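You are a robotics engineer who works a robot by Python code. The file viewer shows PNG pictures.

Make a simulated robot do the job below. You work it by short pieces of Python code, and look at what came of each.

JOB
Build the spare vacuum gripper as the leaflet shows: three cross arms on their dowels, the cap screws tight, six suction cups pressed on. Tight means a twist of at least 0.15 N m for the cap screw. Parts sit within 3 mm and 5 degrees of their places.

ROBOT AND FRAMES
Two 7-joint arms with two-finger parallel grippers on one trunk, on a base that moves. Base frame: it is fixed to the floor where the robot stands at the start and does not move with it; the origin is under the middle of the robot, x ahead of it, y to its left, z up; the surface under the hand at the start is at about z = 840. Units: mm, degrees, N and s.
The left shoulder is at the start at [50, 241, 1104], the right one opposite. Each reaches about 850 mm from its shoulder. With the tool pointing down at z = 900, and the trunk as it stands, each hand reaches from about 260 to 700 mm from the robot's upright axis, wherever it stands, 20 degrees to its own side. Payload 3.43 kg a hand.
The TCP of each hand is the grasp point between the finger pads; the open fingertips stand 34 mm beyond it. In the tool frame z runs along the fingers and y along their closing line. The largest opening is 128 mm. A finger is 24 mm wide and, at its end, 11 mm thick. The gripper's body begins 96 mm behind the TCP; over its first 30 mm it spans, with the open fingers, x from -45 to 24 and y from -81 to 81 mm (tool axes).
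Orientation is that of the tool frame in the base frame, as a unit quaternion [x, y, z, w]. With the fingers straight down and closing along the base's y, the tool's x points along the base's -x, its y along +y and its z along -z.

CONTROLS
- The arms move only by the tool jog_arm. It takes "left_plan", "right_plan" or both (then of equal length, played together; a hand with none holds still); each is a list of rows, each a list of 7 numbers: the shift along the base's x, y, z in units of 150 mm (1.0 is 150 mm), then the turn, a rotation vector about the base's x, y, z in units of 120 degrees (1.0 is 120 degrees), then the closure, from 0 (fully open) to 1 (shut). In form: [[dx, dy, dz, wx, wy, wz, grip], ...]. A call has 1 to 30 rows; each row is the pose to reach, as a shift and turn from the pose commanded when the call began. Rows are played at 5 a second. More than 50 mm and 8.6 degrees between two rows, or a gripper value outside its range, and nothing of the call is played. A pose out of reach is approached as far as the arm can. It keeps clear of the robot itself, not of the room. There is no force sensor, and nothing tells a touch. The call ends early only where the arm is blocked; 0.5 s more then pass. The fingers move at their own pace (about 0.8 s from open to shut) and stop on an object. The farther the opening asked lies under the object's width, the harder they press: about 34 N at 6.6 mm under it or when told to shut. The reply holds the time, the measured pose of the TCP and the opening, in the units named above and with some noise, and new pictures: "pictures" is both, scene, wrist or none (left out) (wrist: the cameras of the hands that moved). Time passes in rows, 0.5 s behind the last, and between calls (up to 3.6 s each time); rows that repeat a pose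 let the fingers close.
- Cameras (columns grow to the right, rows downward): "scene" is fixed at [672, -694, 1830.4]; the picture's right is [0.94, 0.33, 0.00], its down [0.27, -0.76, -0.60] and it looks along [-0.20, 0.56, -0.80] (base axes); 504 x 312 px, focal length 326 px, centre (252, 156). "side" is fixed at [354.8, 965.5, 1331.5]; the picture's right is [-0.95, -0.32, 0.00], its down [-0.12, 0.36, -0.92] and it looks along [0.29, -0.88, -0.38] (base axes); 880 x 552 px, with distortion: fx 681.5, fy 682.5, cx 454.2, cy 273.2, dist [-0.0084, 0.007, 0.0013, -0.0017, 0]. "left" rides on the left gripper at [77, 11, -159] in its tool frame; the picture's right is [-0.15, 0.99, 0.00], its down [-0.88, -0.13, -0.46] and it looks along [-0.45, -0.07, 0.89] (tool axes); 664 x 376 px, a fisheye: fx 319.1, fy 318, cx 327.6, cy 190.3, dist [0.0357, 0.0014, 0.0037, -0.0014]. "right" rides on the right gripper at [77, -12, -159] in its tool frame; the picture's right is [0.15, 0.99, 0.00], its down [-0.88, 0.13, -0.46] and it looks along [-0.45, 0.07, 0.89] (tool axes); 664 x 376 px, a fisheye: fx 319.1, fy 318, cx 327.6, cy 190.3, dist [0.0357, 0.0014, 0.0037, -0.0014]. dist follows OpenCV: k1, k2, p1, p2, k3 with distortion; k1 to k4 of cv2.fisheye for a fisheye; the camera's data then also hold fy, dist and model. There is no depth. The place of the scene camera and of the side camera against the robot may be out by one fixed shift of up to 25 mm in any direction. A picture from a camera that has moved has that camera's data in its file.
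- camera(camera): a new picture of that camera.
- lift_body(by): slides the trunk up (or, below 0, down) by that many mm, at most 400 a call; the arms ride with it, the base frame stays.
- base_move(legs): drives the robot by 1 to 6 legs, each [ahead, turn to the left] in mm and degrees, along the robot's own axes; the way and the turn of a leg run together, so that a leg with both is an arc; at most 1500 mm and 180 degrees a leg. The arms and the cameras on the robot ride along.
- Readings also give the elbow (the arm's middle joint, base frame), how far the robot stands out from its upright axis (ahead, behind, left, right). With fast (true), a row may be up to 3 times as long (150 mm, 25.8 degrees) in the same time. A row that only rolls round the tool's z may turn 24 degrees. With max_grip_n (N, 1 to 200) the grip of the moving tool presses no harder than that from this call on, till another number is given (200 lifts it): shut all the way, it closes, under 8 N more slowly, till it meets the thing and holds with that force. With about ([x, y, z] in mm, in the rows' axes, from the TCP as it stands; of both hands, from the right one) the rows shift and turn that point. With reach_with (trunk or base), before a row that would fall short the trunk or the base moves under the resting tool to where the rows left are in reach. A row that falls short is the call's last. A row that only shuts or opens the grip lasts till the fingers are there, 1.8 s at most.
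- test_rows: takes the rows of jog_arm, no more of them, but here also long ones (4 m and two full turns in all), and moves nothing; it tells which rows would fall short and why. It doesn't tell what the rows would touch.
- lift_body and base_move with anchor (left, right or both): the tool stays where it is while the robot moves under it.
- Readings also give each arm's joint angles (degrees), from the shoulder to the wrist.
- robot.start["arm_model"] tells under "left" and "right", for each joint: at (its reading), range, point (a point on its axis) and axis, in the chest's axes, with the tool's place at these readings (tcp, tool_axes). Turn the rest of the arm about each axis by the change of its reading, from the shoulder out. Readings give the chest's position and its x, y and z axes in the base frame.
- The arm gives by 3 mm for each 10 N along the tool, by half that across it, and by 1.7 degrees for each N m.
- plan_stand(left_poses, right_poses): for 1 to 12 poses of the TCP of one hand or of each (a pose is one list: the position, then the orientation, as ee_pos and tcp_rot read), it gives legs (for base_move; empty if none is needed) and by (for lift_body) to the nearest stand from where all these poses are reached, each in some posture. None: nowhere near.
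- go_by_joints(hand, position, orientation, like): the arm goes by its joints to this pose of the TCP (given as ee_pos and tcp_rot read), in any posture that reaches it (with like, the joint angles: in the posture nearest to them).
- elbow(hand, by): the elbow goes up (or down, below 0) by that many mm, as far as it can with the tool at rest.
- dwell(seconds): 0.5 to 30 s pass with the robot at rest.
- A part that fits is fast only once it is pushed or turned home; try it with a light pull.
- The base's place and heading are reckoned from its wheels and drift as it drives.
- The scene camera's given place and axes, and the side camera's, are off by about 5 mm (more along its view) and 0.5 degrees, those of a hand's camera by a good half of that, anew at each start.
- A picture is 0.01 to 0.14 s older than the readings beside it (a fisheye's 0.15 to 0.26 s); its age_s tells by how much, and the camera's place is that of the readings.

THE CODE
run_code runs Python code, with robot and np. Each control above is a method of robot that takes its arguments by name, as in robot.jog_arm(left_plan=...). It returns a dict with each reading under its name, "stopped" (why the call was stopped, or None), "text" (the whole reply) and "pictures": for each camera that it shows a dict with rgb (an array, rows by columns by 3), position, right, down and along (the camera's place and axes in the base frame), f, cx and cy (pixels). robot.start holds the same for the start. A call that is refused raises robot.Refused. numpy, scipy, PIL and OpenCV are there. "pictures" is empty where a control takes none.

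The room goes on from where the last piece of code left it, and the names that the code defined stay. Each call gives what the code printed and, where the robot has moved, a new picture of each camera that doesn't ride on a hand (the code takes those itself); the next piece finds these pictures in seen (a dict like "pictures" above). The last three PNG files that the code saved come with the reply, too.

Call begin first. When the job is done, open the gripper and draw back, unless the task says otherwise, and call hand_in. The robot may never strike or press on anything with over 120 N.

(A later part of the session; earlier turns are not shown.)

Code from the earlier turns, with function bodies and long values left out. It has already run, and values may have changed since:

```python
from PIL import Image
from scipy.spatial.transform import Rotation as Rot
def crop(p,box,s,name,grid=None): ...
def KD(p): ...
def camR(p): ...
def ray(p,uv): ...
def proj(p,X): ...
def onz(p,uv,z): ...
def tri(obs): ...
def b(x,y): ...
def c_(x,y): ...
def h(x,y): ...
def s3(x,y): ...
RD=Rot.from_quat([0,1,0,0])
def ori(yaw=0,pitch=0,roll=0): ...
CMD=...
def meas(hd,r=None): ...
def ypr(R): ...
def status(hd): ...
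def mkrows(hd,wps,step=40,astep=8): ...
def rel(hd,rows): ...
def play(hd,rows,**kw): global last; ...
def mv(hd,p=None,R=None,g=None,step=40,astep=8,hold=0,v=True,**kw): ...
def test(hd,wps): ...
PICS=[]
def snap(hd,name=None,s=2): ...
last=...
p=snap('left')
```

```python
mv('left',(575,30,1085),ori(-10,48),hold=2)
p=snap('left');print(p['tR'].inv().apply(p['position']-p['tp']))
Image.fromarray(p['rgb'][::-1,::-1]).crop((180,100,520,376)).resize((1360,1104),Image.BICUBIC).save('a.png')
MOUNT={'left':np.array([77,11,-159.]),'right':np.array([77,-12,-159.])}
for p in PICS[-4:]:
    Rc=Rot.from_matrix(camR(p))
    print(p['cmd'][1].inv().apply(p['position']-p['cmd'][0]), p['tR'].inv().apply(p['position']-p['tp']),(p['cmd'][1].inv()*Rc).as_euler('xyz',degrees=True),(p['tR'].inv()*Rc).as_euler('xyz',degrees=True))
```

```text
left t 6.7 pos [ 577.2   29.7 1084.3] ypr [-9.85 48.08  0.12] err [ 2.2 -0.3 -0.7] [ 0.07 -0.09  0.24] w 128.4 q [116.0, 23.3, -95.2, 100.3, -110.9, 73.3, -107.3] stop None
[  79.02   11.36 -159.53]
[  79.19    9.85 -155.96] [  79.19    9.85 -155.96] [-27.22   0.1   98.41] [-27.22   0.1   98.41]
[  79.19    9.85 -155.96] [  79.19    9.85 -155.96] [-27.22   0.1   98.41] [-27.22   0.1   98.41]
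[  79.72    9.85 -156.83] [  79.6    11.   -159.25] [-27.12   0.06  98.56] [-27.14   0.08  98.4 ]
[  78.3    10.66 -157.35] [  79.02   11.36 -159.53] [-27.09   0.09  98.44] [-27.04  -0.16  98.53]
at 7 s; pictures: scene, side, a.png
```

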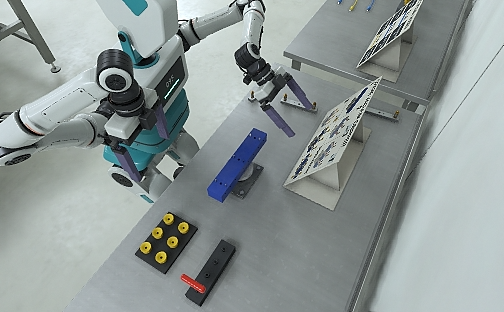

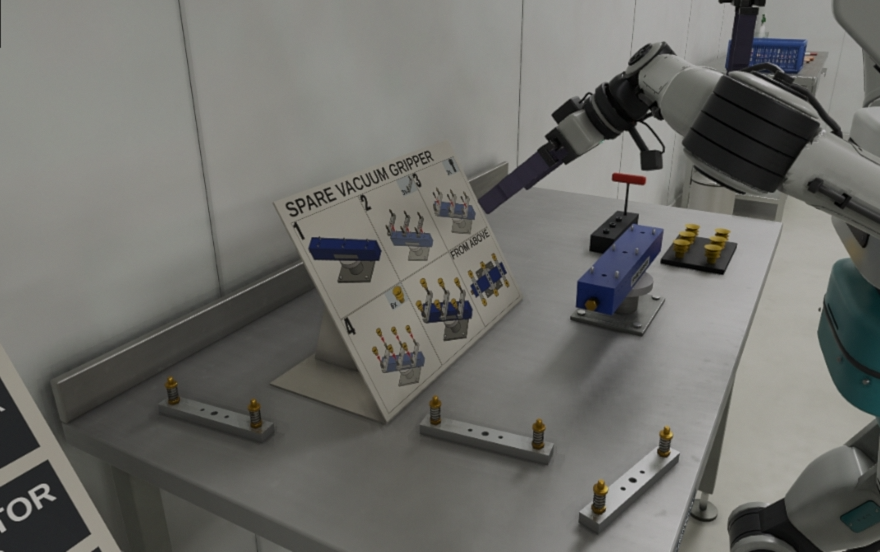

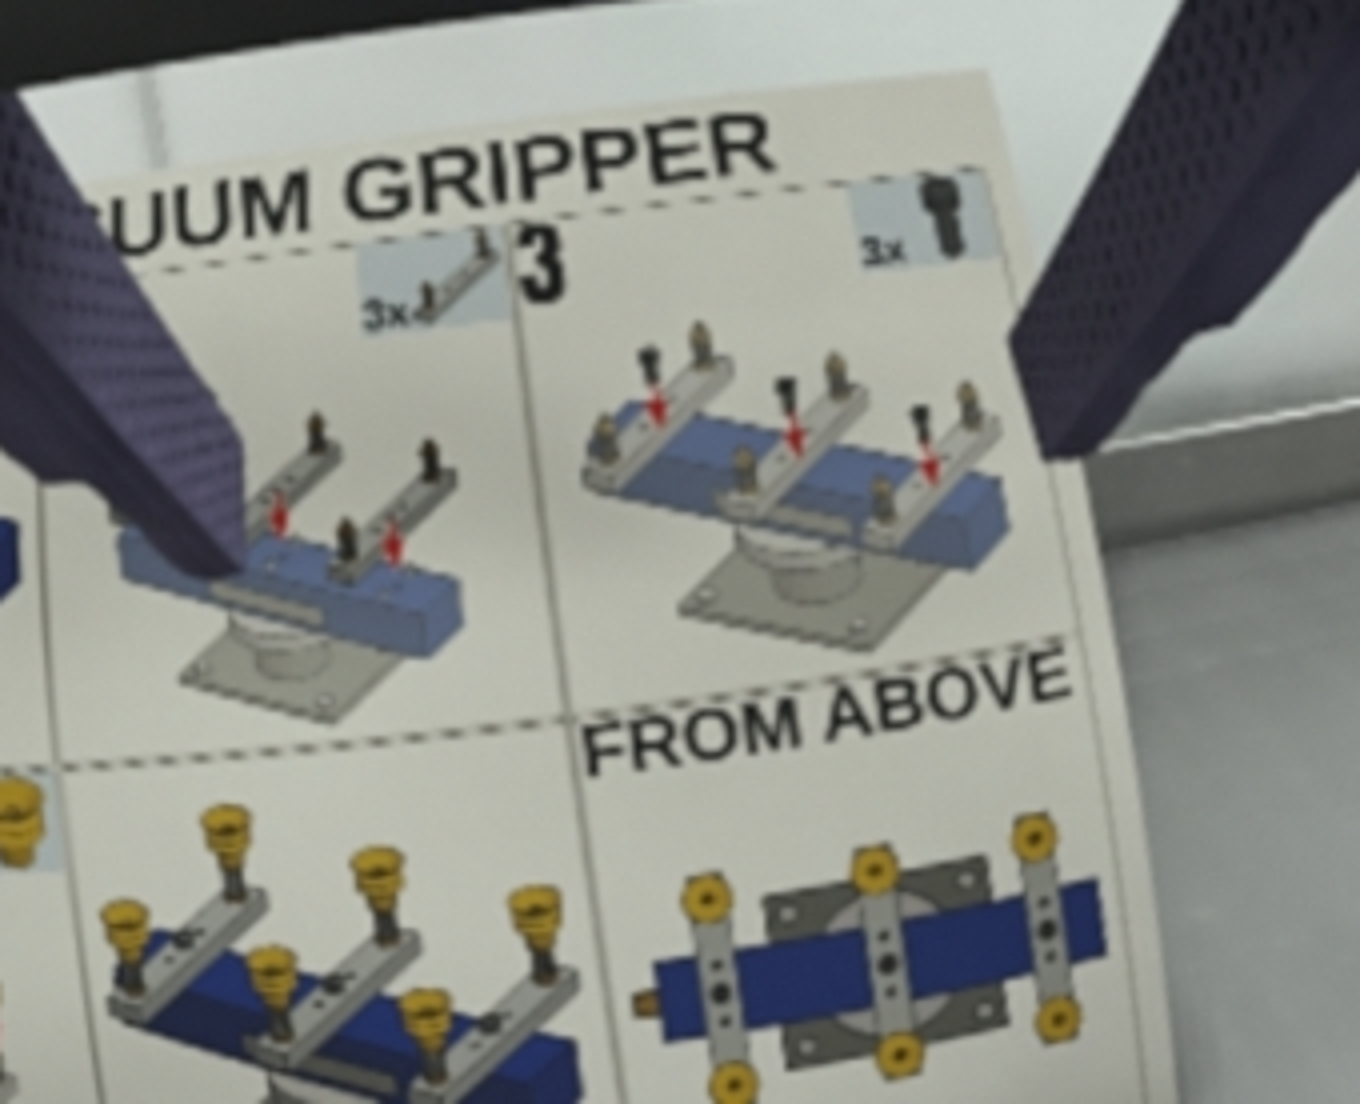

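```python
mv('right',(330,-480,1180),ori(-10))
mv('left',(450,0,1100),ori(-10,10))
CAL={'left':[],'right':[]}
def survey(hd,poses):
    out=[]
    for pos,R in poses:
        if not mv(hd,pos,R,hold=3): break
        p=snap(hd); out.append(p); CAL[hd].append(p)
        print('    ',p['id'],p['cmd'][1].inv().apply(p['position']-p['cmd'][0]), p['tR'].inv().apply(p['position']-p['tp']),(p['cmd'][1].inv()*Rot.from_matrix(camR(p))).as_euler('xyz',degrees=True))
    return out
def sheet(ps,name,cols=2,s=1):
    H,W=ps[0]['rgb'].shape[:2]; n=len(ps); rows=(n+cols-1)//cols
    im=Image.new('RGB',(W*cols,H*rows))
    for i,p in enumerate(ps): im.paste(Image.fromarray(p['rgb']),((i%cols)*W,(i//cols)*H))
    im.resize((int(im.width*s),int(im.height*s)),Image.BICUBIC).save(name)
ps=survey('left',[((445,-5,1020),ori(-10)),((425,-106,1020),ori(-10)),((470,-115,1020),ori(-10)),((450,-110,1100),ori(-10))])
sheet(ps,'a.png',2,1.3)
test('left',[((430,-60,1040),ori(-55)),((430,-60,1040),ori(-100))])
test('left',[((430,-60,1040),ori(35)),((430,-60,1040),ori(80)),((430,-60,1040),ori(170))])
```

```text
right t 7.9 pos [ 330.1 -481.4 1178.8] ypr [-9.87 -0.26  0.32] err [ 0.1 -1.4 -1.2] [0.36 0.2  0.13] w 127.9 q [2.9, 124.6, 19.7, 83.0, -55.0, 113.3, -164.5] stop None
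left t 9.4 pos [ 450.3    1.8 1099.4] ypr [-10.24  10.15  -0.13] err [ 0.3  1.8 -0.6] [-0.15 -0.13 -0.26] w 128.4 q [118.7, 11.9, -85.1, 82.9, -72.1, 98.9, -116.5] stop None
left t 10.6 pos [ 446.    -4.7 1017.8] ypr [-10.21   0.09   0.24] err [ 1.   0.3 -2.2] [ 0.22 -0.13 -0.21] w 128.4 q [111.0, 9.7, -89.9, 81.4, -70.2, 96.7, -117.4] stop None
     11 [  79.78   13.05 -155.7 ] [  80.5    12.93 -157.98] [-27.2    0.2   98.65]
left t 12.0 pos [ 426.5 -104.6 1017.7] ypr [-9.98  0.23  0.02] err [ 1.5  1.4 -2.3] [-0.02 -0.23  0.02] w 128.4 q [111.0, -8.2, -88.8, 65.9, -70.3, 96.7, -114.7] stop None
     12 [  77.14   12.49 -155.7 ] [  77.74   10.93 -158.31] [-27.17   0.04  98.52]
left t 13.0 pos [ 471.6 -115.1 1019.8] ypr [-9.98  0.23  0.02] err [ 1.6 -0.1 -0.2] [-0.02 -0.23  0.02] w 128.4 q [109.9, -14.6, -90.0, 48.6, -72.2, 98.7, -125.6] stop None
     13 [  75.95   10.37 -157.5 ] [  76.92   10.27 -158.  ] [-27.12  -0.01  98.62]
left t 14.1 pos [ 453.8 -110.2 1089.7] ypr [-10.1    0.23   0.02] err [  3.8  -0.2 -10.3] [-0.02 -0.23 -0.1 ] w 128.4 q [116.9, -15.4, -85.7, 44.7, -69.1, 105.7, -126.2] stop None
     14 [  73.92   10.93 -147.1 ] [  77.09   10.39 -157.7 ] [-27.24  -0.06  98.61]
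left hand would fall short: row 2 (row 2: joint 7 at its end (1 is at the shoulder); short by 0.0 mm and 29.0 degrees; another posture of the arm reaches the last pose; with reach_with the robot looks for a place from which the rows are in reach)
left hand would fall short: row 3 (row 3: joint 6, 7 at its end (1 is at the shoulder); short by 1.0 mm and 120.0 degrees; another posture of the arm reaches the last pose; with reach_with the robot looks for a place from which the rows are in reach)
at 14 s; pictures: scene, side, a.png
```

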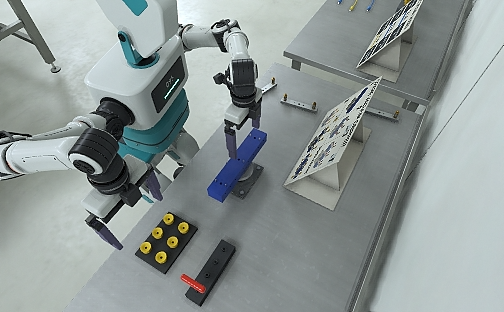

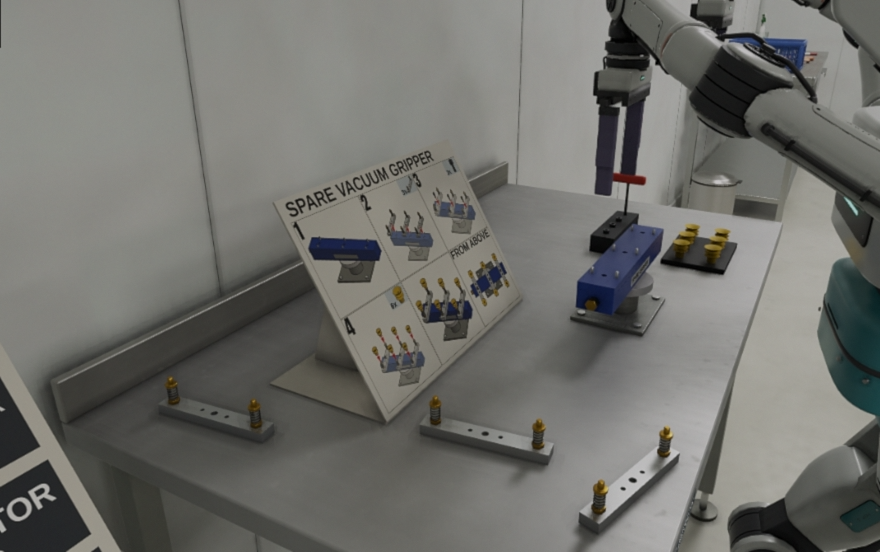

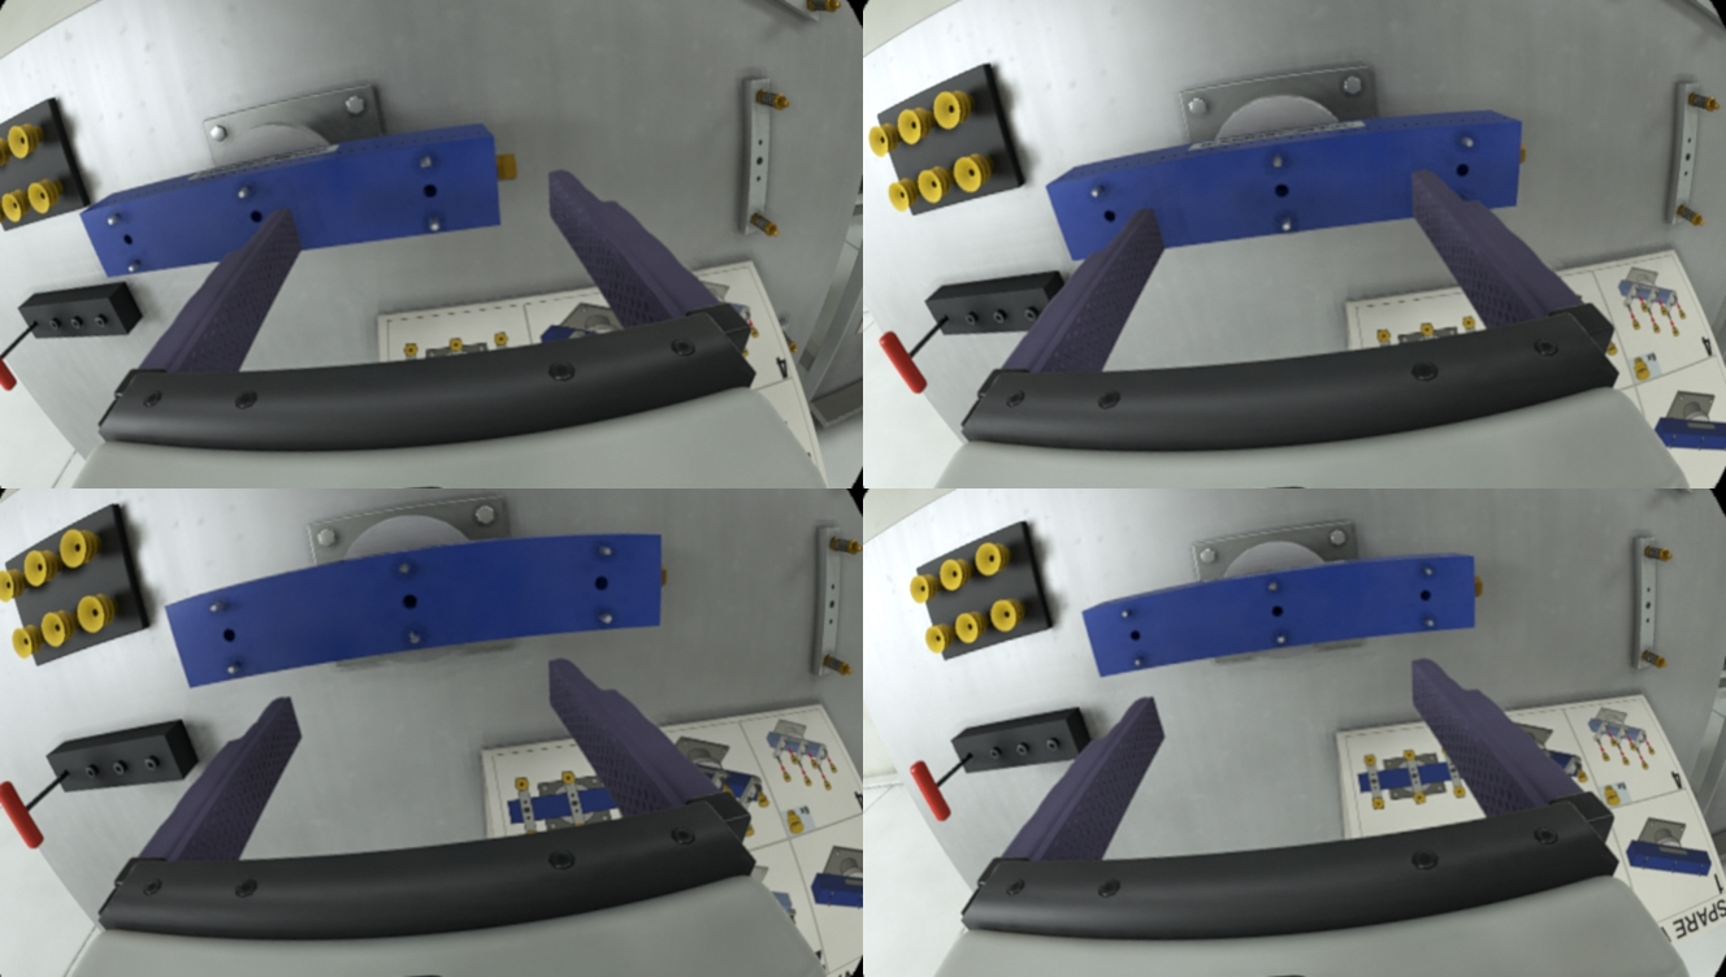

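```python
print(last['text'])
def dw(s=0.5):
    global last
    last=robot.dwell(seconds=s)
for i in range(3):
    dw(); status('left'); p=snap('left'); print(p['position'],last['chest position'])
```

```text
time: 14.1
left_ee_pos: [453.8, -110.2, 1089.7]
left_tcp_rot: [0.088, 0.996, 0.0, 0.002]
left_gripper_width: 128.4
left_joint angles: [116.9, -15.4, -85.7, 44.7, -69.1, 105.7, -126.2]
left_elbow: [310.0, 140.4, 1238.5]
left hand out of reach, approached as far as the arm can: row 3 (row 3: the arm would meet the robot's body; short by 9.0 mm and 0.0 degrees)
right_ee_pos: [330.5, -481.3, 1180.1]
right_tcp_rot: [0.086, 0.996, -0.001, -0.002]
right_gripper_width: 127.9
right_joint angles: [2.9, 124.9, 19.8, 82.8, -55.1, 113.4, -164.6]
right_elbow: [60.7, -491.6, 1287.0]
left joints allow a turn about the tool's z of: [40.0, 0.0]
trunk travel left (down, up): [-275.0, 126.0]
robot x, y, heading: [-1.8, -1.4, -0.1]
stands out: [501.0, 280.0, 303.0, 564.0]
chest position: [-0.9, 1.2, 1103.9]
chest axes: [[1.0, 0.0, -0.0002], [0.0, 1.0, 0.0], [0.0002, 0.0, 1.0]]
left t 14.6 pos [ 453.7 -110.1 1089.5] ypr [-9.98  0.23  0.02] err [  3.7  -0.1 -10.5] [-0.02 -0.23  0.02] w 128.4 q [116.8, -15.4, -85.7, 44.6, -69.2, 105.7, -126.2] stop None
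[ 379.   -86.5 1246.9] [-1.1, 1.2, 1103.9]
left t 15.1 pos [ 453.7 -110.2 1089.4] ypr [-9.98  0.23  0.02] err [  3.7  -0.2 -10.6] [-0.02 -0.23  0.02] w 128.4 q [116.8, -15.4, -85.7, 44.6, -69.2, 105.7, -126.2] stop None
[ 379.   -86.6 1246.8] [-1.1, 1.2, 1103.9]
left t 15.6 pos [ 453.7 -110.2 1089.4] ypr [-9.98  0.23  0.02] err [  3.7  -0.2 -10.6] [-0.02 -0.23  0.02] w 128.4 q [116.8, -15.4, -85.7, 44.6, -69.2, 105.7, -126.2] stop None
[ 379.   -86.6 1246.8] [-1.1, 1.2, 1103.9]
at 16 s; pictures: scene, side
```

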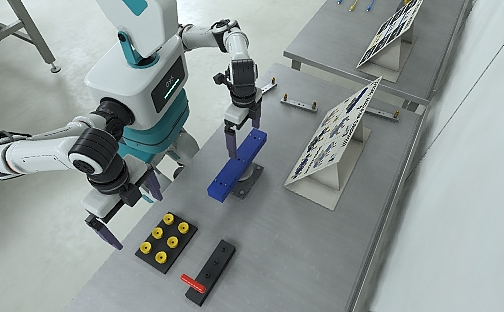

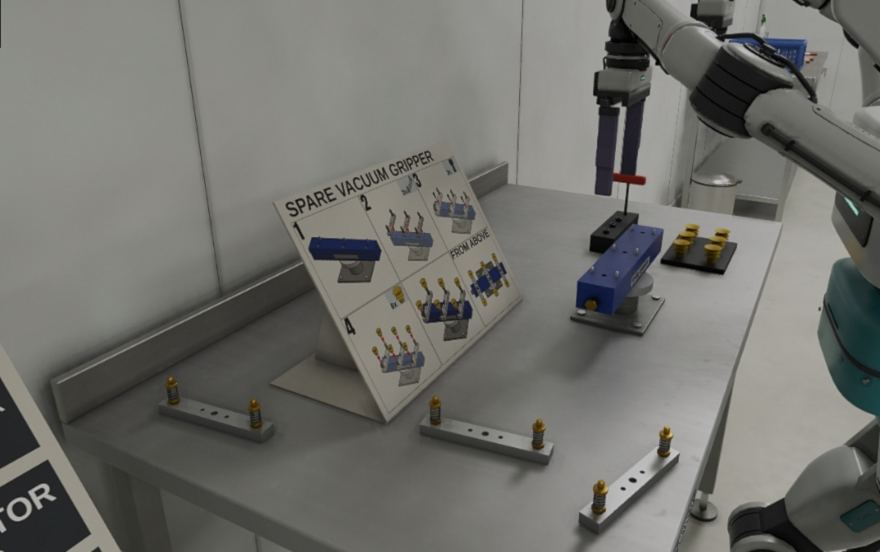

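```python
def play(hd,rows,**kw):
    global last
    i=0
    while i<len(rows):
        ch=[]
        for r_ in rows[i:i+30]:
            if ch and (r_[1]*CMD[hd][1].inv()).magnitude()>np.radians(115): break
            if ch and np.abs(r_[0]-CMD[hd][0]).max()>600: break
            ch.append(r_)
        last=robot.jog_arm(**{hd+'_plan':rel(hd,ch)},pictures='none',**kw)
        i+=len(ch)
        CMD[hd]=[ch[-1][0].copy(),ch[-1][1],ch[-1][2]]
        bad=[l for l in last['text'].split('\n') if 'out of reach' in l or 'short' in l or 'blocked' in l]
        if last['stopped'] or bad:
            print('STOPPED',last['stopped'],bad); p,R=meas(hd); CMD[hd][0]=p;CMD[hd][1]=R
            return False
    return True
CMD['left'][0]=meas('left')[0]
def survey(hd,poses):
    out=[]
    for pos,R in poses:
        if not mv(hd,pos,R,hold=2,v=False): break
        dw(0.6);status(hd)
        p=snap(hd); out.append(p); CAL[hd].append(p)
        print('    ',p['id'],p['cmd'][1].inv().apply(p['position']-p['cmd'][0]), p['tR'].inv().apply(p['position']-p['tp']),(p['cmd'][1].inv()*Rot.from_matrix(camR(p))).as_euler('xyz',degrees=True))
    return out
ps=survey('left',[((440,-40,1030),ori(-55)),((440,-40,1030),ori(-10)),((450,-20,1030),ori(35)),((440,20,1030),ori(80)),((440,0,1030),ori(0,-15)),((470,-40,1020),ori(-10,25)),((450,-20,1030),ori(-10,0,-20)),((450,-40,1030),ori(-10,0,20))])
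sheet(ps,'a.png',2,1.1)
```

```text
left t 17.9 pos [ 437.5  -41.7 1031.8] ypr [-55.03   0.2    0.11] err [-2.5 -1.7  1.8] [-0.11 -0.2  -0.03] w 128.4 q [109.4, 3.3, -84.8, 75.9, -72.7, 100.3, -160.1] stop None
     18 [  79.1     8.38 -159.3 ] [  78.5    11.66 -157.76] [-27.42   0.13  98.51]
left t 20.3 pos [ 438.3  -39.8 1030.8] ypr [-10.1    0.11   0.01] err [-1.7  0.2  0.8] [-0.01 -0.11 -0.1 ] w 128.4 q [112.3, 3.3, -89.0, 75.5, -69.0, 97.6, -116.3] stop None
     19 [  78.96    9.53 -158.7 ] [  76.95    9.53 -158.05] [-27.14  -0.04  98.55]
left t 22.7 pos [ 448.3  -21.4 1030.4] ypr [35.02  0.14  0.07] err [-1.7 -1.4  0.4] [ 0.14 -0.07  0.02] w 128.4 q [114.5, 5.9, -93.0, 76.2, -66.3, 95.5, -74.2] stop None
     20 [  79.84   10.98 -158.2 ] [  77.24   11.39 -157.98] [-27.17   0.12  98.45]
left t 25.0 pos [ 437.5   19.1 1029.8] ypr [80.02  0.19 -0.31] err [-2.5 -0.9 -0.2] [ 0.13 -0.34  0.02] w 128.4 q [119.0, 13.6, -98.3, 85.4, -62.2, 91.5, -30.0] stop None
     21 [  79.15   14.68 -157.8 ] [  77.3    11.55 -158.32] [-27.38  -0.16  98.59]
left t 28.3 pos [ 438.7   -1.2 1031. ] ypr [  0.09 -14.82  -0.22] err [-1.3 -1.2  1. ] [-0.21 -0.18  0.14] w 128.4 q [109.0, 5.7, -89.7, 66.3, -59.6, 105.9, -114.8] stop None
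     22 [  79.54   10.8  -157.38] [  77.51   11.45 -157.04] [-27.16  -0.21  98.22]
left t 30.7 pos [ 468.5  -39.4 1021. ] ypr [-10.18  24.96  -0.22] err [-1.5  0.6  1. ] [-0.19  0.07 -0.27] w 128.4 q [116.1, 10.0, -94.2, 97.0, -88.8, 81.6, -102.3] stop None
     23 [  81.12   10.08 -158.21] [  80.24    8.72 -156.63] [-27.18  -0.2   98.55]
left t 32.7 pos [ 448.9  -21.2 1030.1] ypr [-10.13   0.03 -19.89] err [-1.1 -1.2  0.1] [ 0.11 -0.05 -0.13] w 128.4 q [105.2, 19.1, -83.7, 85.6, -66.1, 84.9, -120.7] stop None
     24 [  78.97   11.   -156.18] [  78.17   12.45 -156.51] [-27.14   0.11  98.59]
left t 34.9 pos [ 447.3  -40.5 1031. ] ypr [-10.04   0.09  20.01] err [-2.7 -0.5  1. ] [-0.01 -0.09 -0.04] w 128.4 q [118.3, -12.3, -100.9, 60.3, -68.2, 107.1, -121.7] stop None
     25 [  80.57   10.22 -158.67] [  77.72   10.8  -157.54] [-27.31  -0.01  98.47]
at 35 s; pictures: scene, side, a.png
```

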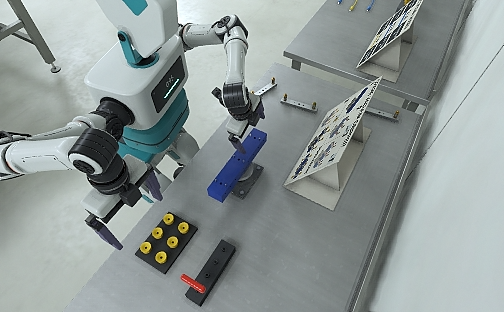

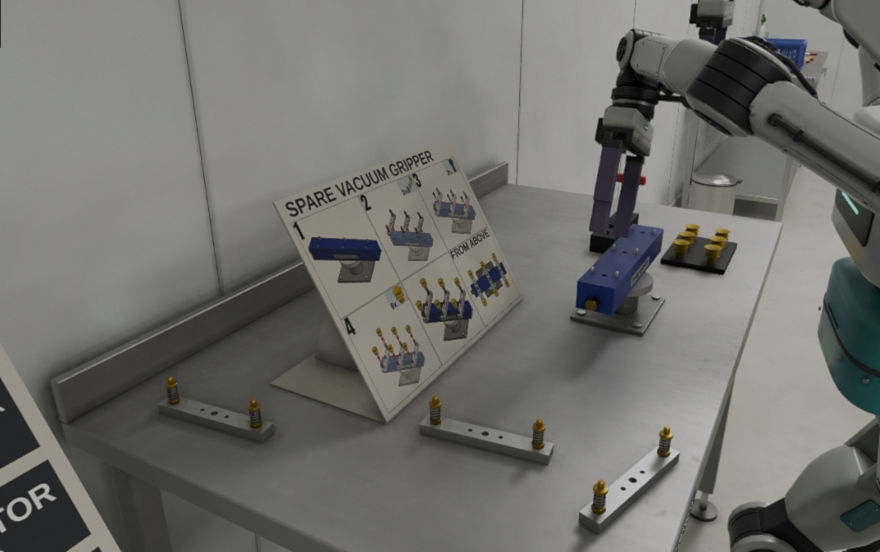

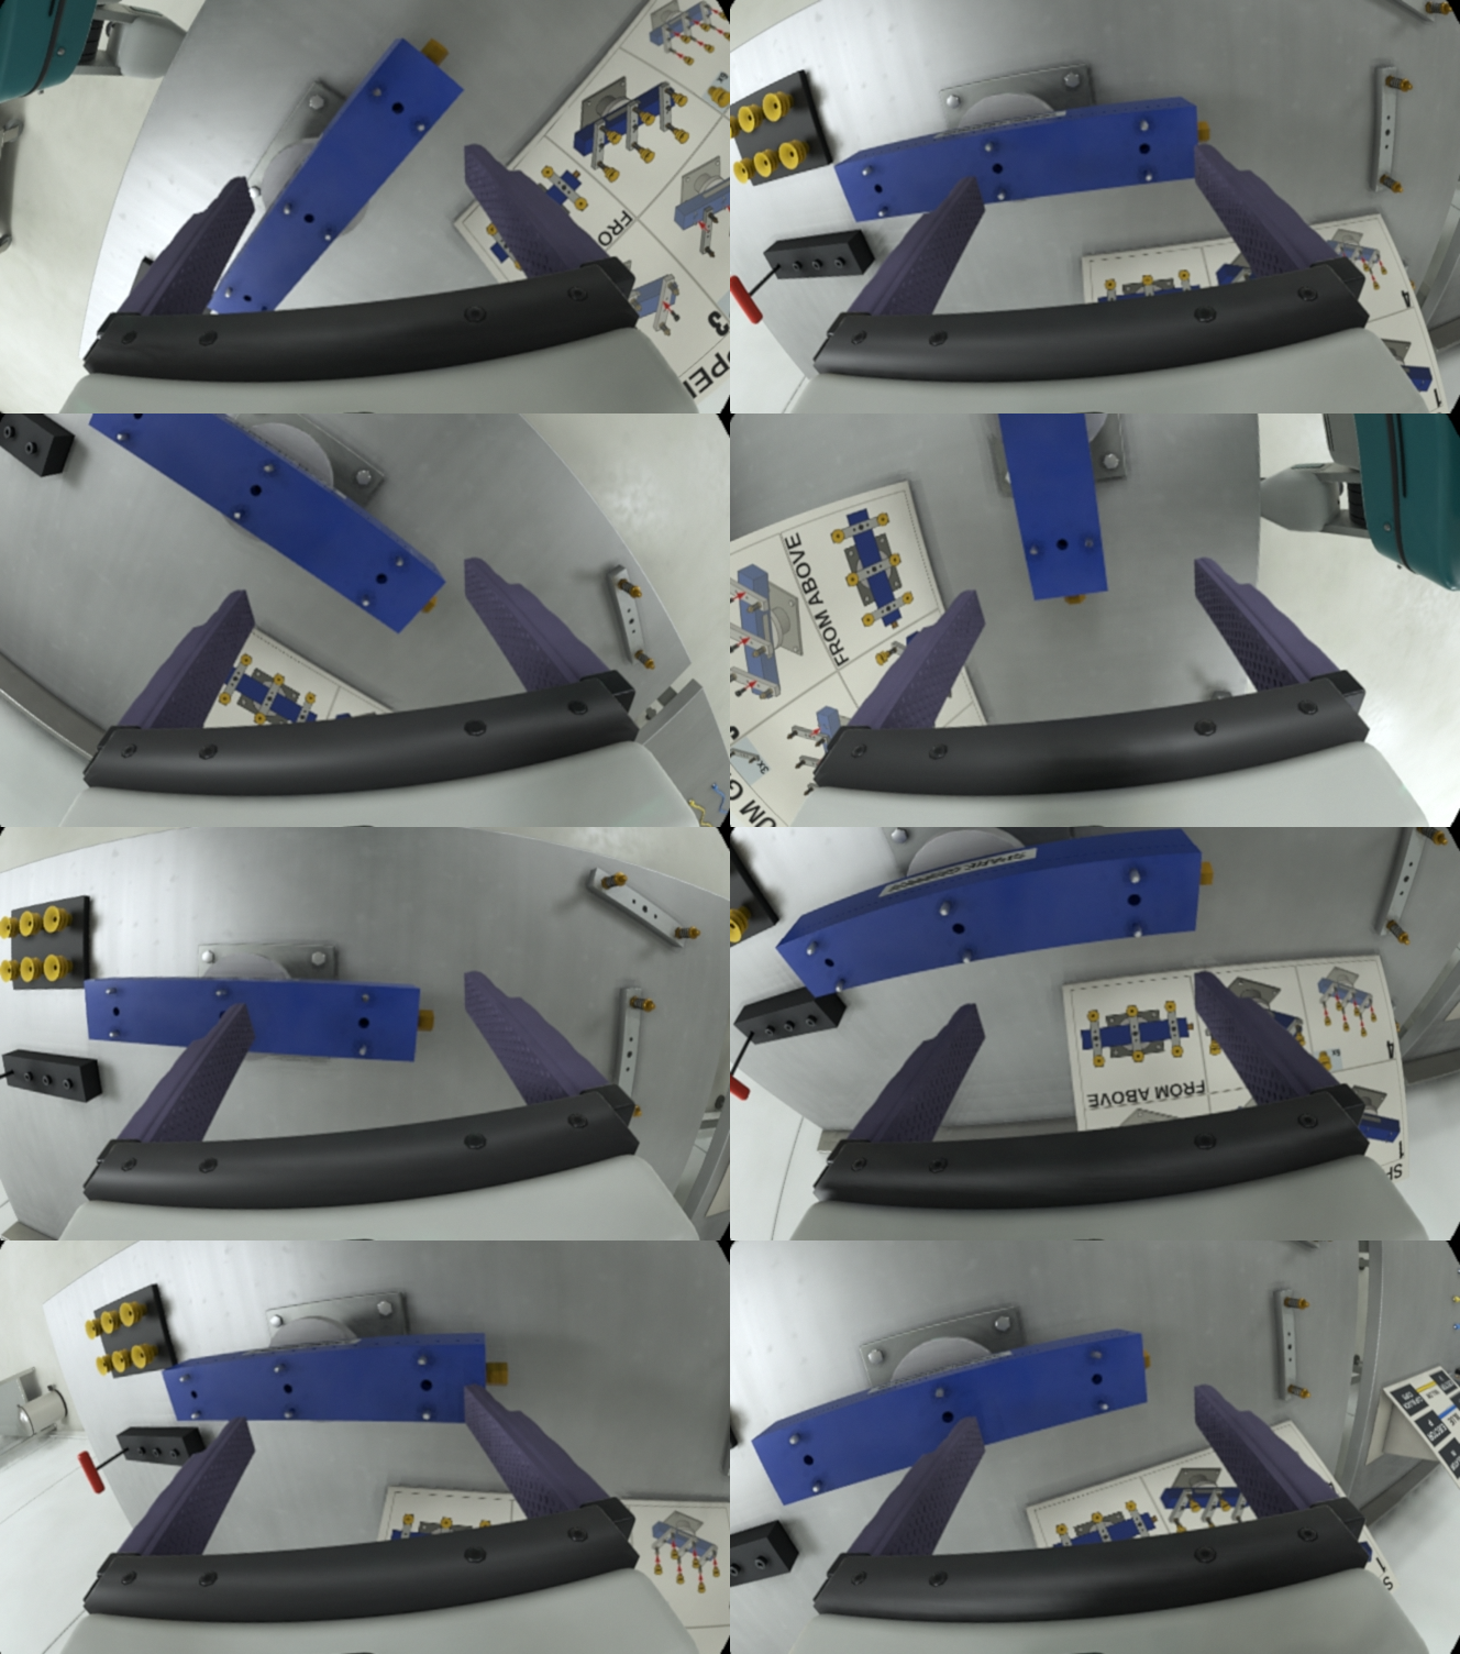

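```python
from scipy import ndimage as ndi
from scipy.optimize import least_squares
def darkblob(p,uv,search=8,rad=4,ch=2):
    a=p['rgb'].astype(float); a=a[...,ch] if ch is not None else a.mean(2)
    H,W=a.shape; u,v=uv
    if not(rad+3<u<W-rad-3 and rad+3<v<H-rad-3): return None
    g=ndi.gaussian_filter(a,rad*0.5)-ndi.gaussian_filter(a,rad*1.3)
    x0,x1,y0,y1=max(0,int(u-search)),min(W,int(u+search+1)),max(0,int(v-search)),min(H,int(v+search+1))
    j,i=np.unravel_index(np.argmin(g[y0:y1,x0:x1]),(y1-y0,x1-x0)); c=np.array([x0+i,y0+j],float)
    Y,X=np.mgrid[:H,:W]
    for it in range(4):
        d=np.hypot(X-c[0],Y-c[1]); ring=a[(d>rad+2)&(d<rad+4)]; bg=np.median(ring); m=d<=rad+2; lo=np.percentile(a[d<rad*0.6+.5],20)
        w=np.clip(((bg-a)/(bg-lo+1e-6)-0.2)/0.6,0,1)*m
        if w.sum()<1: return None
        c=np.array([(w*X).sum(),(w*Y).sum()])/w.sum()
    return c,np.sqrt(w.sum()/np.pi),(bg-lo)/bg,ring.std()/bg
HO=np.array([[442.8,-0.7,946],[421.5,-107,946],[402,-214,946]])
def getobs(ps,pts,radmm=4.2,ch=2,search=8,mincon=0.55,maxstd=0.2,cam=lambda p:p):
    obs=[]
    for p in ps:
        q=cam(p); uv=proj(q,pts)
        for k in range(len(pts)):
            rad=radmm*320/np.linalg.norm(pts[k]-q['position'])
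            r=darkblob(p,uv[k],search,rad,ch)
            if r and r[2]>mincon and r[3]<maxstd: obs.append((p,k,r[0],r[1]*np.linalg.norm(pts[k]-q['position'])/320))
    return obs
obsL=getobs(CAL['left'],HO)
for p,k,c,r in obsL: print(p['id'],k,c,c-proj(p,HO[k])[0],round(r,2))
RCN={}
RCN['left']=Rot.from_matrix(np.mean([ (p['tR'].inv()*Rot.from_matrix(camR(p))).as_matrix() for p in CAL['left']],0))
def setcam(p,pos,R):
    q=dict(p); M=R.as_matrix(); q['position']=pos; q['right'],q['down'],q['along']=M[:,0],M[:,1],M[:,2]; return q
def camfrom(p,x,mode):
    hd=p['hand']
    if mode=='cam': R=Rot.from_matrix(camR(p)); pos=p['position']
    elif mode=='read': R=p['tR']*RCN[hd]; pos=p['tp']+p['tR'].apply(MOUNT[hd])
    elif mode=='cmd': R=p['cmd'][1]*RCN[hd]; pos=p['cmd'][0]+p['cmd'][1].apply(MOUNT[hd])
    return setcam(p,pos+R.apply(x[:3]),R*Rot.from_rotvec(x[3:6],degrees=True))
def ba(obs,P0,mode):
    def f(x):
        P=x[6:].reshape(-1,3)
        return np.concatenate([proj(camfrom(p,x,mode),P[k])[0]-c for p,k,c,_ in obs]+[x[:3]/30,x[3:6]/3])
    s=least_squares(f,np.r_[np.zeros(6),np.ravel(P0)],loss='soft_l1',f_scale=1.0)
    return s.x,f(s.x)[:-6].reshape(-1,2)
for mode in['cam','read']:
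    x,res=ba(obsL,HO,mode); print(mode,x[:6],x[6:].reshape(-1,3),'rms',res.std()); print([(o[0]['id'],o[1],list(np.round(r,1))) for o,r in zip(obsL,res.tolist())] if 0 else np.c_[[o[0]['id'] for o in obsL],res].T)
```

```text
11 0 [330.45 146.49] [0.64 3.89] 3.65
11 1 [196.9  166.29] [-0.39  5.11] 3.62
11 2 [ 98.1  183.93] [-1.51  3.81] 3.34
12 0 [460.89 130.53] [-0.65  4.37] 3.71
12 1 [321.76 146.24] [-1.64  6.26] 3.65
12 2 [189.5  165.83] [-2.33  5.1 ] 3.5
13 0 [462.2   72.44] [-1.45  6.84] 3.87
13 1 [314.95  86.52] [-3.23  8.78] 3.78
13 2 [175.97 112.48] [-4.1   7.76] 3.71
14 0 [432.23  81.83] [-2.1   4.73] 3.76
14 1 [318.38  93.91] [-3.15  6.17] 3.67
14 2 [209.16 112.66] [-3.68  5.5 ] 3.66
18 0 [361.31  97.61] [3.77 0.71] 3.71
18 1 [280.7  198.15] [3.09 2.78] 3.55
18 2 [224.68 270.79] [1.35 2.36] 3.17
19 0 [376.59 134.76] [-2.32  5.8 ] 3.65
19 1 [242.93 152.79] [-2.71  7.15] 3.7
19 2 [134.54 171.11] [-2.94  5.56] 3.41
20 0 [346.58 149.69] [-7.06  5.42] 3.65
20 1 [232.37  69.48] [-9.02  6.75] 3.73
21 0 [301.76 118.43] [-11.3    0.72] 3.61
22 0 [330.47 177.62] [-2.46  6.32] 3.67
22 2 [105.33 167.38] [-3.84  6.07] 3.37
23 0 [367.29  65.88] [-2.58  3.04] 3.62
23 1 [207.47  91.93] [-1.69  4.35] 3.5
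23 2 [ 89.92 122.9 ] [-1.39  2.81] 3.24
24 0 [387.37 131.1 ] [0.99 6.03] 3.71
24 1 [261.51 134.39] [-0.22  6.24] 3.38
24 2 [176.17 139.59] [-0.92  4.28] 3.11
25 0 [333.28 125.59] [-1.95  4.44] 3.74
25 1 [197.68 160.03] [-2.65  6.73] 3.72
25 2 [ 70.94 199.23] [-3.03  6.12] 3.8
cam [ 2.3   0.08  2.72  0.01  0.22 -0.06] [[ 449.28    0.14  941.93]
 [ 428.91 -108.69  941.84]
 [ 408.39 -218.31  941.37]] rms 0.6193288829140401
[[11.   11.   11.   12.   12.   12.   13.   13.   13.   14.   14.   14.   18.   18.   18.   19.   19.   19.   20.   20.   21.   22.   22.   23.   23.   23.
  24.   24.   24.   25.   25.   25.  ]
 [-1.15 -0.57 -0.09 -1.51 -1.51 -1.4  -0.41  0.15  0.3   0.61  0.49 -0.09 -0.12  0.21  0.12  1.2   0.94  0.56  0.04 -0.05 -0.16  0.67  0.26  1.02  0.84  0.42
  -0.35 -0.25 -0.38 -0.47 -0.16 -0.07]
 [ 1.06  0.97  0.77  0.81  0.77  0.65 -0.79 -0.57 -0.71 -0.09  0.02 -0.01  0.08 -0.27  0.07 -0.82 -0.81 -0.59 -0.41 -0.63  0.72  0.24 -0.15  0.02 -0.07 -0.17
  -0.57 -0.28 -0.03  0.57  0.49  0.13]]
read [ 0.84 -0.37  2.91 -0.14  0.61 -0.1 ] [[ 449.41   -0.17  946.86]
 [ 429.64 -107.48  946.23]
 [ 409.84 -215.34  945.55]] rms 0.7146612362515522
[[11.   11.   11.   12.   12.   12.   13.   13.   13.   14.   14.   14.   18.   18.   18.   19.   19.   19.   20.   20.   21.   22.   22.   23.   23.   23.
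  24.   24.   24.   25.   25.   25.  ]
 [ 0.16 -0.36 -0.64 -0.3  -0.31 -0.5  -0.05  0.46  0.36 -0.19  0.12 -0.03  0.9   0.93  0.69 -0.69 -0.78 -0.7   0.28  0.12  0.03  0.73  0.47 -1.73 -1.01 -0.25
  -0.64  0.02  0.02  0.62  1.07  1.03]
 [-1.5  -1.25 -0.8   1.2   0.87  0.72 -0.28 -0.58 -1.02  0.13  0.11  0.02  0.07 -0.32  0.08  0.64  0.67  0.93  0.37  0.04  1.28 -1.17 -0.38 -0.41 -0.63 -0.75
  -0.61 -0.41 -0.08  1.26  1.21  1.07]]
at 35 s; pictures: none, as the robot has not moved
```

```python
def fk(hd,q):
    m=robot.start['arm_model'][hd]; R=Rot.identity(); t=np.zeros(3)
    for a,pt,ax,qi in zip(m['at'],m['point'],m['axis'],q):
        ax=np.array(ax)/np.linalg.norm(ax); Ri=Rot.from_rotvec(ax*(qi-a),degrees=True); ti=np.array(pt)-Ri.apply(pt)
        t=R.apply(ti)+t; R=R*Ri
    return R.apply(m['tcp'])+t, R*Rot.from_matrix(np.array(m['tool_axes']).T)
for p in CAL['left']:
    t,R=fk('left',p['q']); t=t+[0,0,1103]
    Rc=Rot.from_matrix(camR(p))*RCN['left'].inv(); tc=p['position']-Rc.apply(MOUNT['left'])
    print(p['id'],'fk-cmd',t-p['cmd'][0],'read-cmd',p['tp']-p['cmd'][0],'cam-cmd',tc-p['cmd'][0],'| rot',(R*p['cmd'][1].inv()).as_rotvec(degrees=True),(p['tR']*p['cmd'][1].inv()).as_rotvec(degrees=True),(Rc*p['cmd'][1].inv()).as_rotvec(degrees=True))
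def toolpose(p,w=(0.5,0.5,0),wr=(0.5,0.5,0)):
    hd=p['hand'];Rc=Rot.from_matrix(camR(p))*RCN[hd].inv()
    R=Rot.concatenate([Rc,p['tR'],p['cmd'][1]]).mean(weights=np.array(wr)+1e-9)
    tc=p['position']-R.apply(MOUNT[hd])
    return w[0]*tc+w[1]*p['tp']+w[2]*p['cmd'][0],R
def camfrom(p,x,mode):
    hd=p['hand'];t,R=toolpose(p,*mode); Rc=R*RCN[hd]
    return setcam(p,t+R.apply(MOUNT[hd])+Rc.apply(x[:3]),Rc*Rot.from_rotvec(x[3:6],degrees=True))
o2=[o for o in obsL if o[0]['id']>=18]
for mode in[((1,0,0),(1,0,0)),((0,1,0),(0,1,0)),((0,0,1),(0,0,1)),((.5,.5,0),(.5,.5,0)),((.5,.5,0),(0,0,1)),((.33,.33,.34),(.3,.3,.4))]:
    x,res=ba(o2,HO,mode); print(mode,x[:6],x[6:].reshape(-1,3).ravel(),'rms',res.std())
x,res=ba(obsL,HO,((.5,.5,0),(.5,.5,0))); print(x[:6],x[6:].reshape(-1,3).ravel(),'rms',res.std())
```

```text
11 fk-cmd [-0.44  0.87 -1.21] read-cmd [ 1.   0.3 -2.2] cam-cmd [-1.95  2.71 -3.13] | rot [ 0.2  -0.16 -0.26] [ 0.22 -0.13 -0.21] [ 0.16 -0.18 -0.17]
12 fk-cmd [ 1.76  0.35 -2.12] read-cmd [ 1.5  1.4 -2.3] cam-cmd [ 0.39  1.5  -3.17] | rot [ 0.06 -0.1  -0.18] [-0.02 -0.23  0.02] [ 0.02 -0.1  -0.04]
13 fk-cmd [ 1.93 -0.47 -0.49] read-cmd [ 1.6 -0.1 -0.2] cam-cmd [ 0.97 -1.04 -1.44] | rot [-0.07 -0.15 -0.18] [-0.02 -0.23  0.02] [-0.02 -0.04 -0.14]
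14 fk-cmd [  3.94  -0.38 -10.11] read-cmd [  3.8  -0.2 -10.3] cam-cmd [  3.34  -1.05 -11.68] | rot [-0.08 -0.12 -0.22] [-0.02 -0.23 -0.1 ] [-0.1  -0.13 -0.13]
18 fk-cmd [-2.61 -0.63  2.48] read-cmd [-2.5 -1.7  1.8] cam-cmd [-2.61 -0.47  0.77] | rot [-0.13 -0.27 -0.18] [-0.11 -0.2  -0.03] [-0.24 -0.28 -0.03]
19 fk-cmd [-1.7  -0.24  1.84] read-cmd [-1.7  0.2  0.8] cam-cmd [-2.09 -1.31 -0.23] | rot [ 0.07 -0.11 -0.1 ] [-0.01 -0.11 -0.1 ] [-0.04 -0.04 -0.07]
20 fk-cmd [-1.51 -1.53  0.86] read-cmd [-1.7 -1.4  0.4] cam-cmd [-2.28 -1.18 -0.68] | rot [ 0.16 -0.05  0.02] [ 0.14 -0.07  0.02] [ 0.15 -0.02  0.03]
21 fk-cmd [-1.22 -0.07 -0.46] read-cmd [-2.5 -0.9 -0.2] cam-cmd [-3.18 -0.87 -0.79] | rot [ 0.2  -0.24 -0.07] [ 0.13 -0.34  0.02] [ 0.24 -0.24 -0.11]
22 fk-cmd [-1.98 -0.65  1.07] read-cmd [-1.3 -1.2  1. ] cam-cmd [-2.66 -0.43 -0.86] | rot [-0.23 -0.08  0.14] [-0.21 -0.18  0.14] [-0.13 -0.05  0.31]
23 fk-cmd [-2.44 -0.26 -0.51] read-cmd [-1.5  0.6  1. ] cam-cmd [-3.51 -0.99 -2.26] | rot [-0.05  0.03 -0.15] [-0.19  0.07 -0.27] [-0.17 -0.04 -0.15]
24 fk-cmd [-1.22 -1.06 -0.67] read-cmd [-1.1 -1.2  0.1] cam-cmd [-1.89 -0.47 -2.62] | rot [ 0.03 -0.13 -0.07] [ 0.11 -0.05 -0.13] [ 0.09 -0.13 -0.08]
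25 fk-cmd [-1.55 -0.5  -0.15] read-cmd [-2.7 -0.5  1. ] cam-cmd [-3.04 -0.28 -0.31] | rot [ 0.01 -0.12 -0.03] [-0.01 -0.09 -0.04] [-0.07 -0.21 -0.07]
((1, 0, 0), (1, 0, 0)) [ 4.98 -1.2   4.62 -0.16 -0.28 -0.46] [ 448.94   -0.06  942.3   429.09 -107.83  943.    409.21 -217.91  942.15] rms 0.4248111448199291
((0, 1, 0), (0, 1, 0)) [ 2.34 -1.9   5.09 -0.37  0.46 -0.92] [ 449.04   -0.12  946.42  430.13 -106.18  948.08  411.76 -213.16  947.87] rms 0.6604219498736241
((0, 0, 1), (0, 0, 1)) [ 3.   -2.51  1.03 -0.74  0.23 -0.39] [ 451.73    1.06  944.18  431.55 -107.18  945.79  411.77 -216.26  945.68] rms 0.43822607281265347
((0.5, 0.5, 0), (0.5, 0.5, 0)) [ 3.82 -1.77  5.59 -0.29  0.07 -0.68] [ 448.89   -0.12  944.74  429.61 -106.62  945.75  410.54 -214.73  945.22] rms 0.3288361488098353
((0.5, 0.5, 0), (0, 0, 1)) [ 4.   -1.61  3.3  -0.42  0.19 -1.15] [ 448.83    0.56  944.13  430.34 -107.39  945.43  411.86 -215.88  946.  ] rms 0.5188127590605286
((0.33, 0.33, 0.34), (0.3, 0.3, 0.4)) [ 3.46 -1.97  3.87 -0.45  0.16 -0.64] [ 449.81    0.37  944.53  430.37 -106.83  945.76  411.19 -215.28  945.44] rms 0.3263578593138183
[ 1.59 -0.37  3.13 -0.09  0.45 -0.13] [ 449.33    0.08  944.3   429.36 -107.91  943.97  409.32 -216.59  943.32] rms 0.4746403579881826
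at 35 s; pictures: none, as the robot has not moved
```

```python
def snap(hd,name=None,s=2):
    r=robot.camera(camera=hd); p=r['pictures'][hd]
    if hd in('left','right'):
        p['tp'],p['tR']=meas(hd); p['w']=last[hd+'_gripper_width']; p['cmd']=(CMD[hd][0].copy(),CMD[hd][1]);p['q']=last[hd+'_joint angles']
        p['chest']=np.array(last['chest position']);p['chax']=np.array(last['chest axes']);p['base']=last['robot x, y, heading']
    p['hand']=hd; p['id']=len(PICS); PICS.append(p)
    if name: crop(p,(0,0,p['rgb'].shape[1],p['rgb'].shape[0]),s,name,50)
    return p
def ba2(obs,P0,est):
    ids=sorted({o[0]['id'] for o in obs}); T={i:est(PICS[i]) for i in ids}; hd=obs[0][0]['hand']
    def f(x):
        P=x[6:].reshape(-1,3); C={}
        for i in ids:
            t,R=T[i];Rc=R*RCN[hd]; C[i]=setcam(PICS[i],t+R.apply(MOUNT[hd]+x[:3]),Rc*Rot.from_rotvec(x[3:6],degrees=True))
        return np.concatenate([proj(C[p['id']],P[k])[0]-c for p,k,c,_ in obs]+[x[:3]/6,x[3:6]/0.6])
    s=least_squares(f,np.r_[np.zeros(6),np.ravel(P0)],loss='soft_l1',f_scale=1.0)
    return s.x,f(s.x)[:-6].reshape(-1,2)
def mkest(w,wr):
    def est(p):
        hd=p['hand'];Rc=Rot.from_matrix(camR(p))*RCN[hd].inv(); tf,Rf=fk(hd,p['q']); tf=tf+[0,0,1103]
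        R=Rot.concatenate([Rc,p['tR'],Rf]).mean(weights=np.array(wr)+1e-9)
        tc=p['position']-R.apply(MOUNT[hd])
        return w[0]*tc+w[1]*p['tp']+w[2]*tf,R
    return est
for w in[(1,0,0),(0,1,0),(0,0,1),(.5,.5,0),(.33,.33,.34),(.25,.25,.5)]:
    x,res=ba2(obsL,HO,mkest(w,w)); print(w,x[:6],x[6:],'rms',res.std())
mv('left',(450,100,1060),ori(-10))
psB=survey('left',[((530,315,1000),ori(0)),((535,315,945),ori(0)),((590,315,945),ori(0)),((500,330,960),ori(40)),((400,330,980),ori(62)),((360,343,945),ori(62))])
sheet(psB,'a.png',2,1.3)
```

```text
(1, 0, 0) [-1.64  2.15  2.33  0.01  0.2  -0.06] [ 449.3     0.13  941.93  428.89 -108.72  941.86  408.34 -218.36  941.41] rms 0.6200183392364685
(0, 1, 0) [-1.35  1.09  2.62 -0.09  0.5  -0.09] [ 449.45   -0.19  946.85  429.58 -107.49  946.33  409.67 -215.38  945.77] rms 0.718614723433044
(0, 0, 1) [-1.21  1.96  2.92 -0.14  0.5  -0.32] [ 449.96    0.57  944.58  430.12 -107.57  944.77  410.27 -215.83  944.7 ] rms 0.3153040675051177
(0.5, 0.5, 0) [-1.47  1.62  2.83 -0.06  0.39 -0.12] [ 449.36    0.07  944.31  429.32 -107.94  944.02  409.21 -216.64  943.43] rms 0.47598130772349895
(0.33, 0.33, 0.34) [-1.46  1.67  2.79 -0.07  0.44 -0.18] [ 449.57    0.24  944.45  429.61 -107.81  944.29  409.58 -216.35  943.89] rms 0.3719156129812435
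(0.25, 0.25, 0.5) [-1.42  1.72  2.8  -0.09  0.46 -0.21] [ 449.67    0.32  944.5   429.74 -107.75  944.41  409.75 -216.21  944.1 ] rms 0.3371882859015855
left t 36.1 pos [ 447.5  102.3 1061.3] ypr [-9.98  0.26 -0.32] err [-2.5  2.3  1.3] [-0.36 -0.2   0.02] w 128.4 q [122.1, 26.0, -98.1, 89.3, -61.4, 96.3, -126.9] stop None
left t 38.4 pos [ 528.1  314.6 1001.3] ypr [0.   0.34 0.  ] err [-1.9 -0.4  1.3] [ 0.   -0.34  0.  ] w 128.4 q [115.3, 45.5, -105.7, 77.4, -73.6, 96.2, -149.5] stop None
     26 [  79.8   10.  -156.8] [  76.97   10.4  -155.96] [-27.36  -0.12  98.49]
left t 40.0 pos [532.8 314.  943.9] ypr [0.   0.34 0.  ] err [-2.2 -1.  -1.1] [ 0.   -0.34  0.  ] w 128.4 q [110.6, 46.3, -108.3, 79.7, -75.7, 89.2, -148.9] stop None
     27 [  80.3   10.6 -156.5] [  77.15   11.6  -158.07] [-27.39  -0.03  98.41]
left t 41.5 pos [589.4 314.4 944. ] ypr [0.   0.34 0.  ] err [-0.6 -0.6 -1. ] [ 0.   -0.34  0.  ] w 128.4 q [106.4, 36.3, -107.0, 60.2, -75.2, 90.2, -158.0] stop None
     28 [  80.3   10.3 -155.5] [  78.76   10.9  -156.98] [-27.3   -0.02  98.44]
left t 43.5 pos [497.7 328.4 959.8] ypr [39.77  0.15  0.07] err [-2.3 -1.6 -0.2] [ 0.15 -0.07 -0.23] w 128.4 q [115.3, 52.6, -110.1, 88.4, -75.1, 90.8, -106.9] stop None
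     29 [  80.45   10.07 -157.  ] [  77.3     9.69 -157.39] [-27.29  -0.    98.61]
left t 45.4 pos [398.1 329.4 978. ] ypr [61.85  0.2  -0.12] err [-1.9 -0.6 -2. ] [ 0.12 -0.2  -0.15] w 128.4 q [125.7, 66.7, -111.3, 111.6, -73.2, 96.0, -74.9] stop None
     30 [  79.99   12.62 -157.  ] [  78.05   10.69 -159.29] [-27.26  -0.02  98.43]
left t 47.0 pos [358.2 341.6 944.6] ypr [61.85  0.2  -0.12] err [-1.8 -1.4 -0.4] [ 0.12 -0.2  -0.15] w 128.4 q [124.4, 75.8, -112.4, 121.5, -77.5, 95.3, -73.5] stop None
     31 [  80.72   13.37 -157.  ] [  78.14   11.9  -157.69] [-27.42   0.    98.52]
at 47 s; pictures: scene, side, a.png
```

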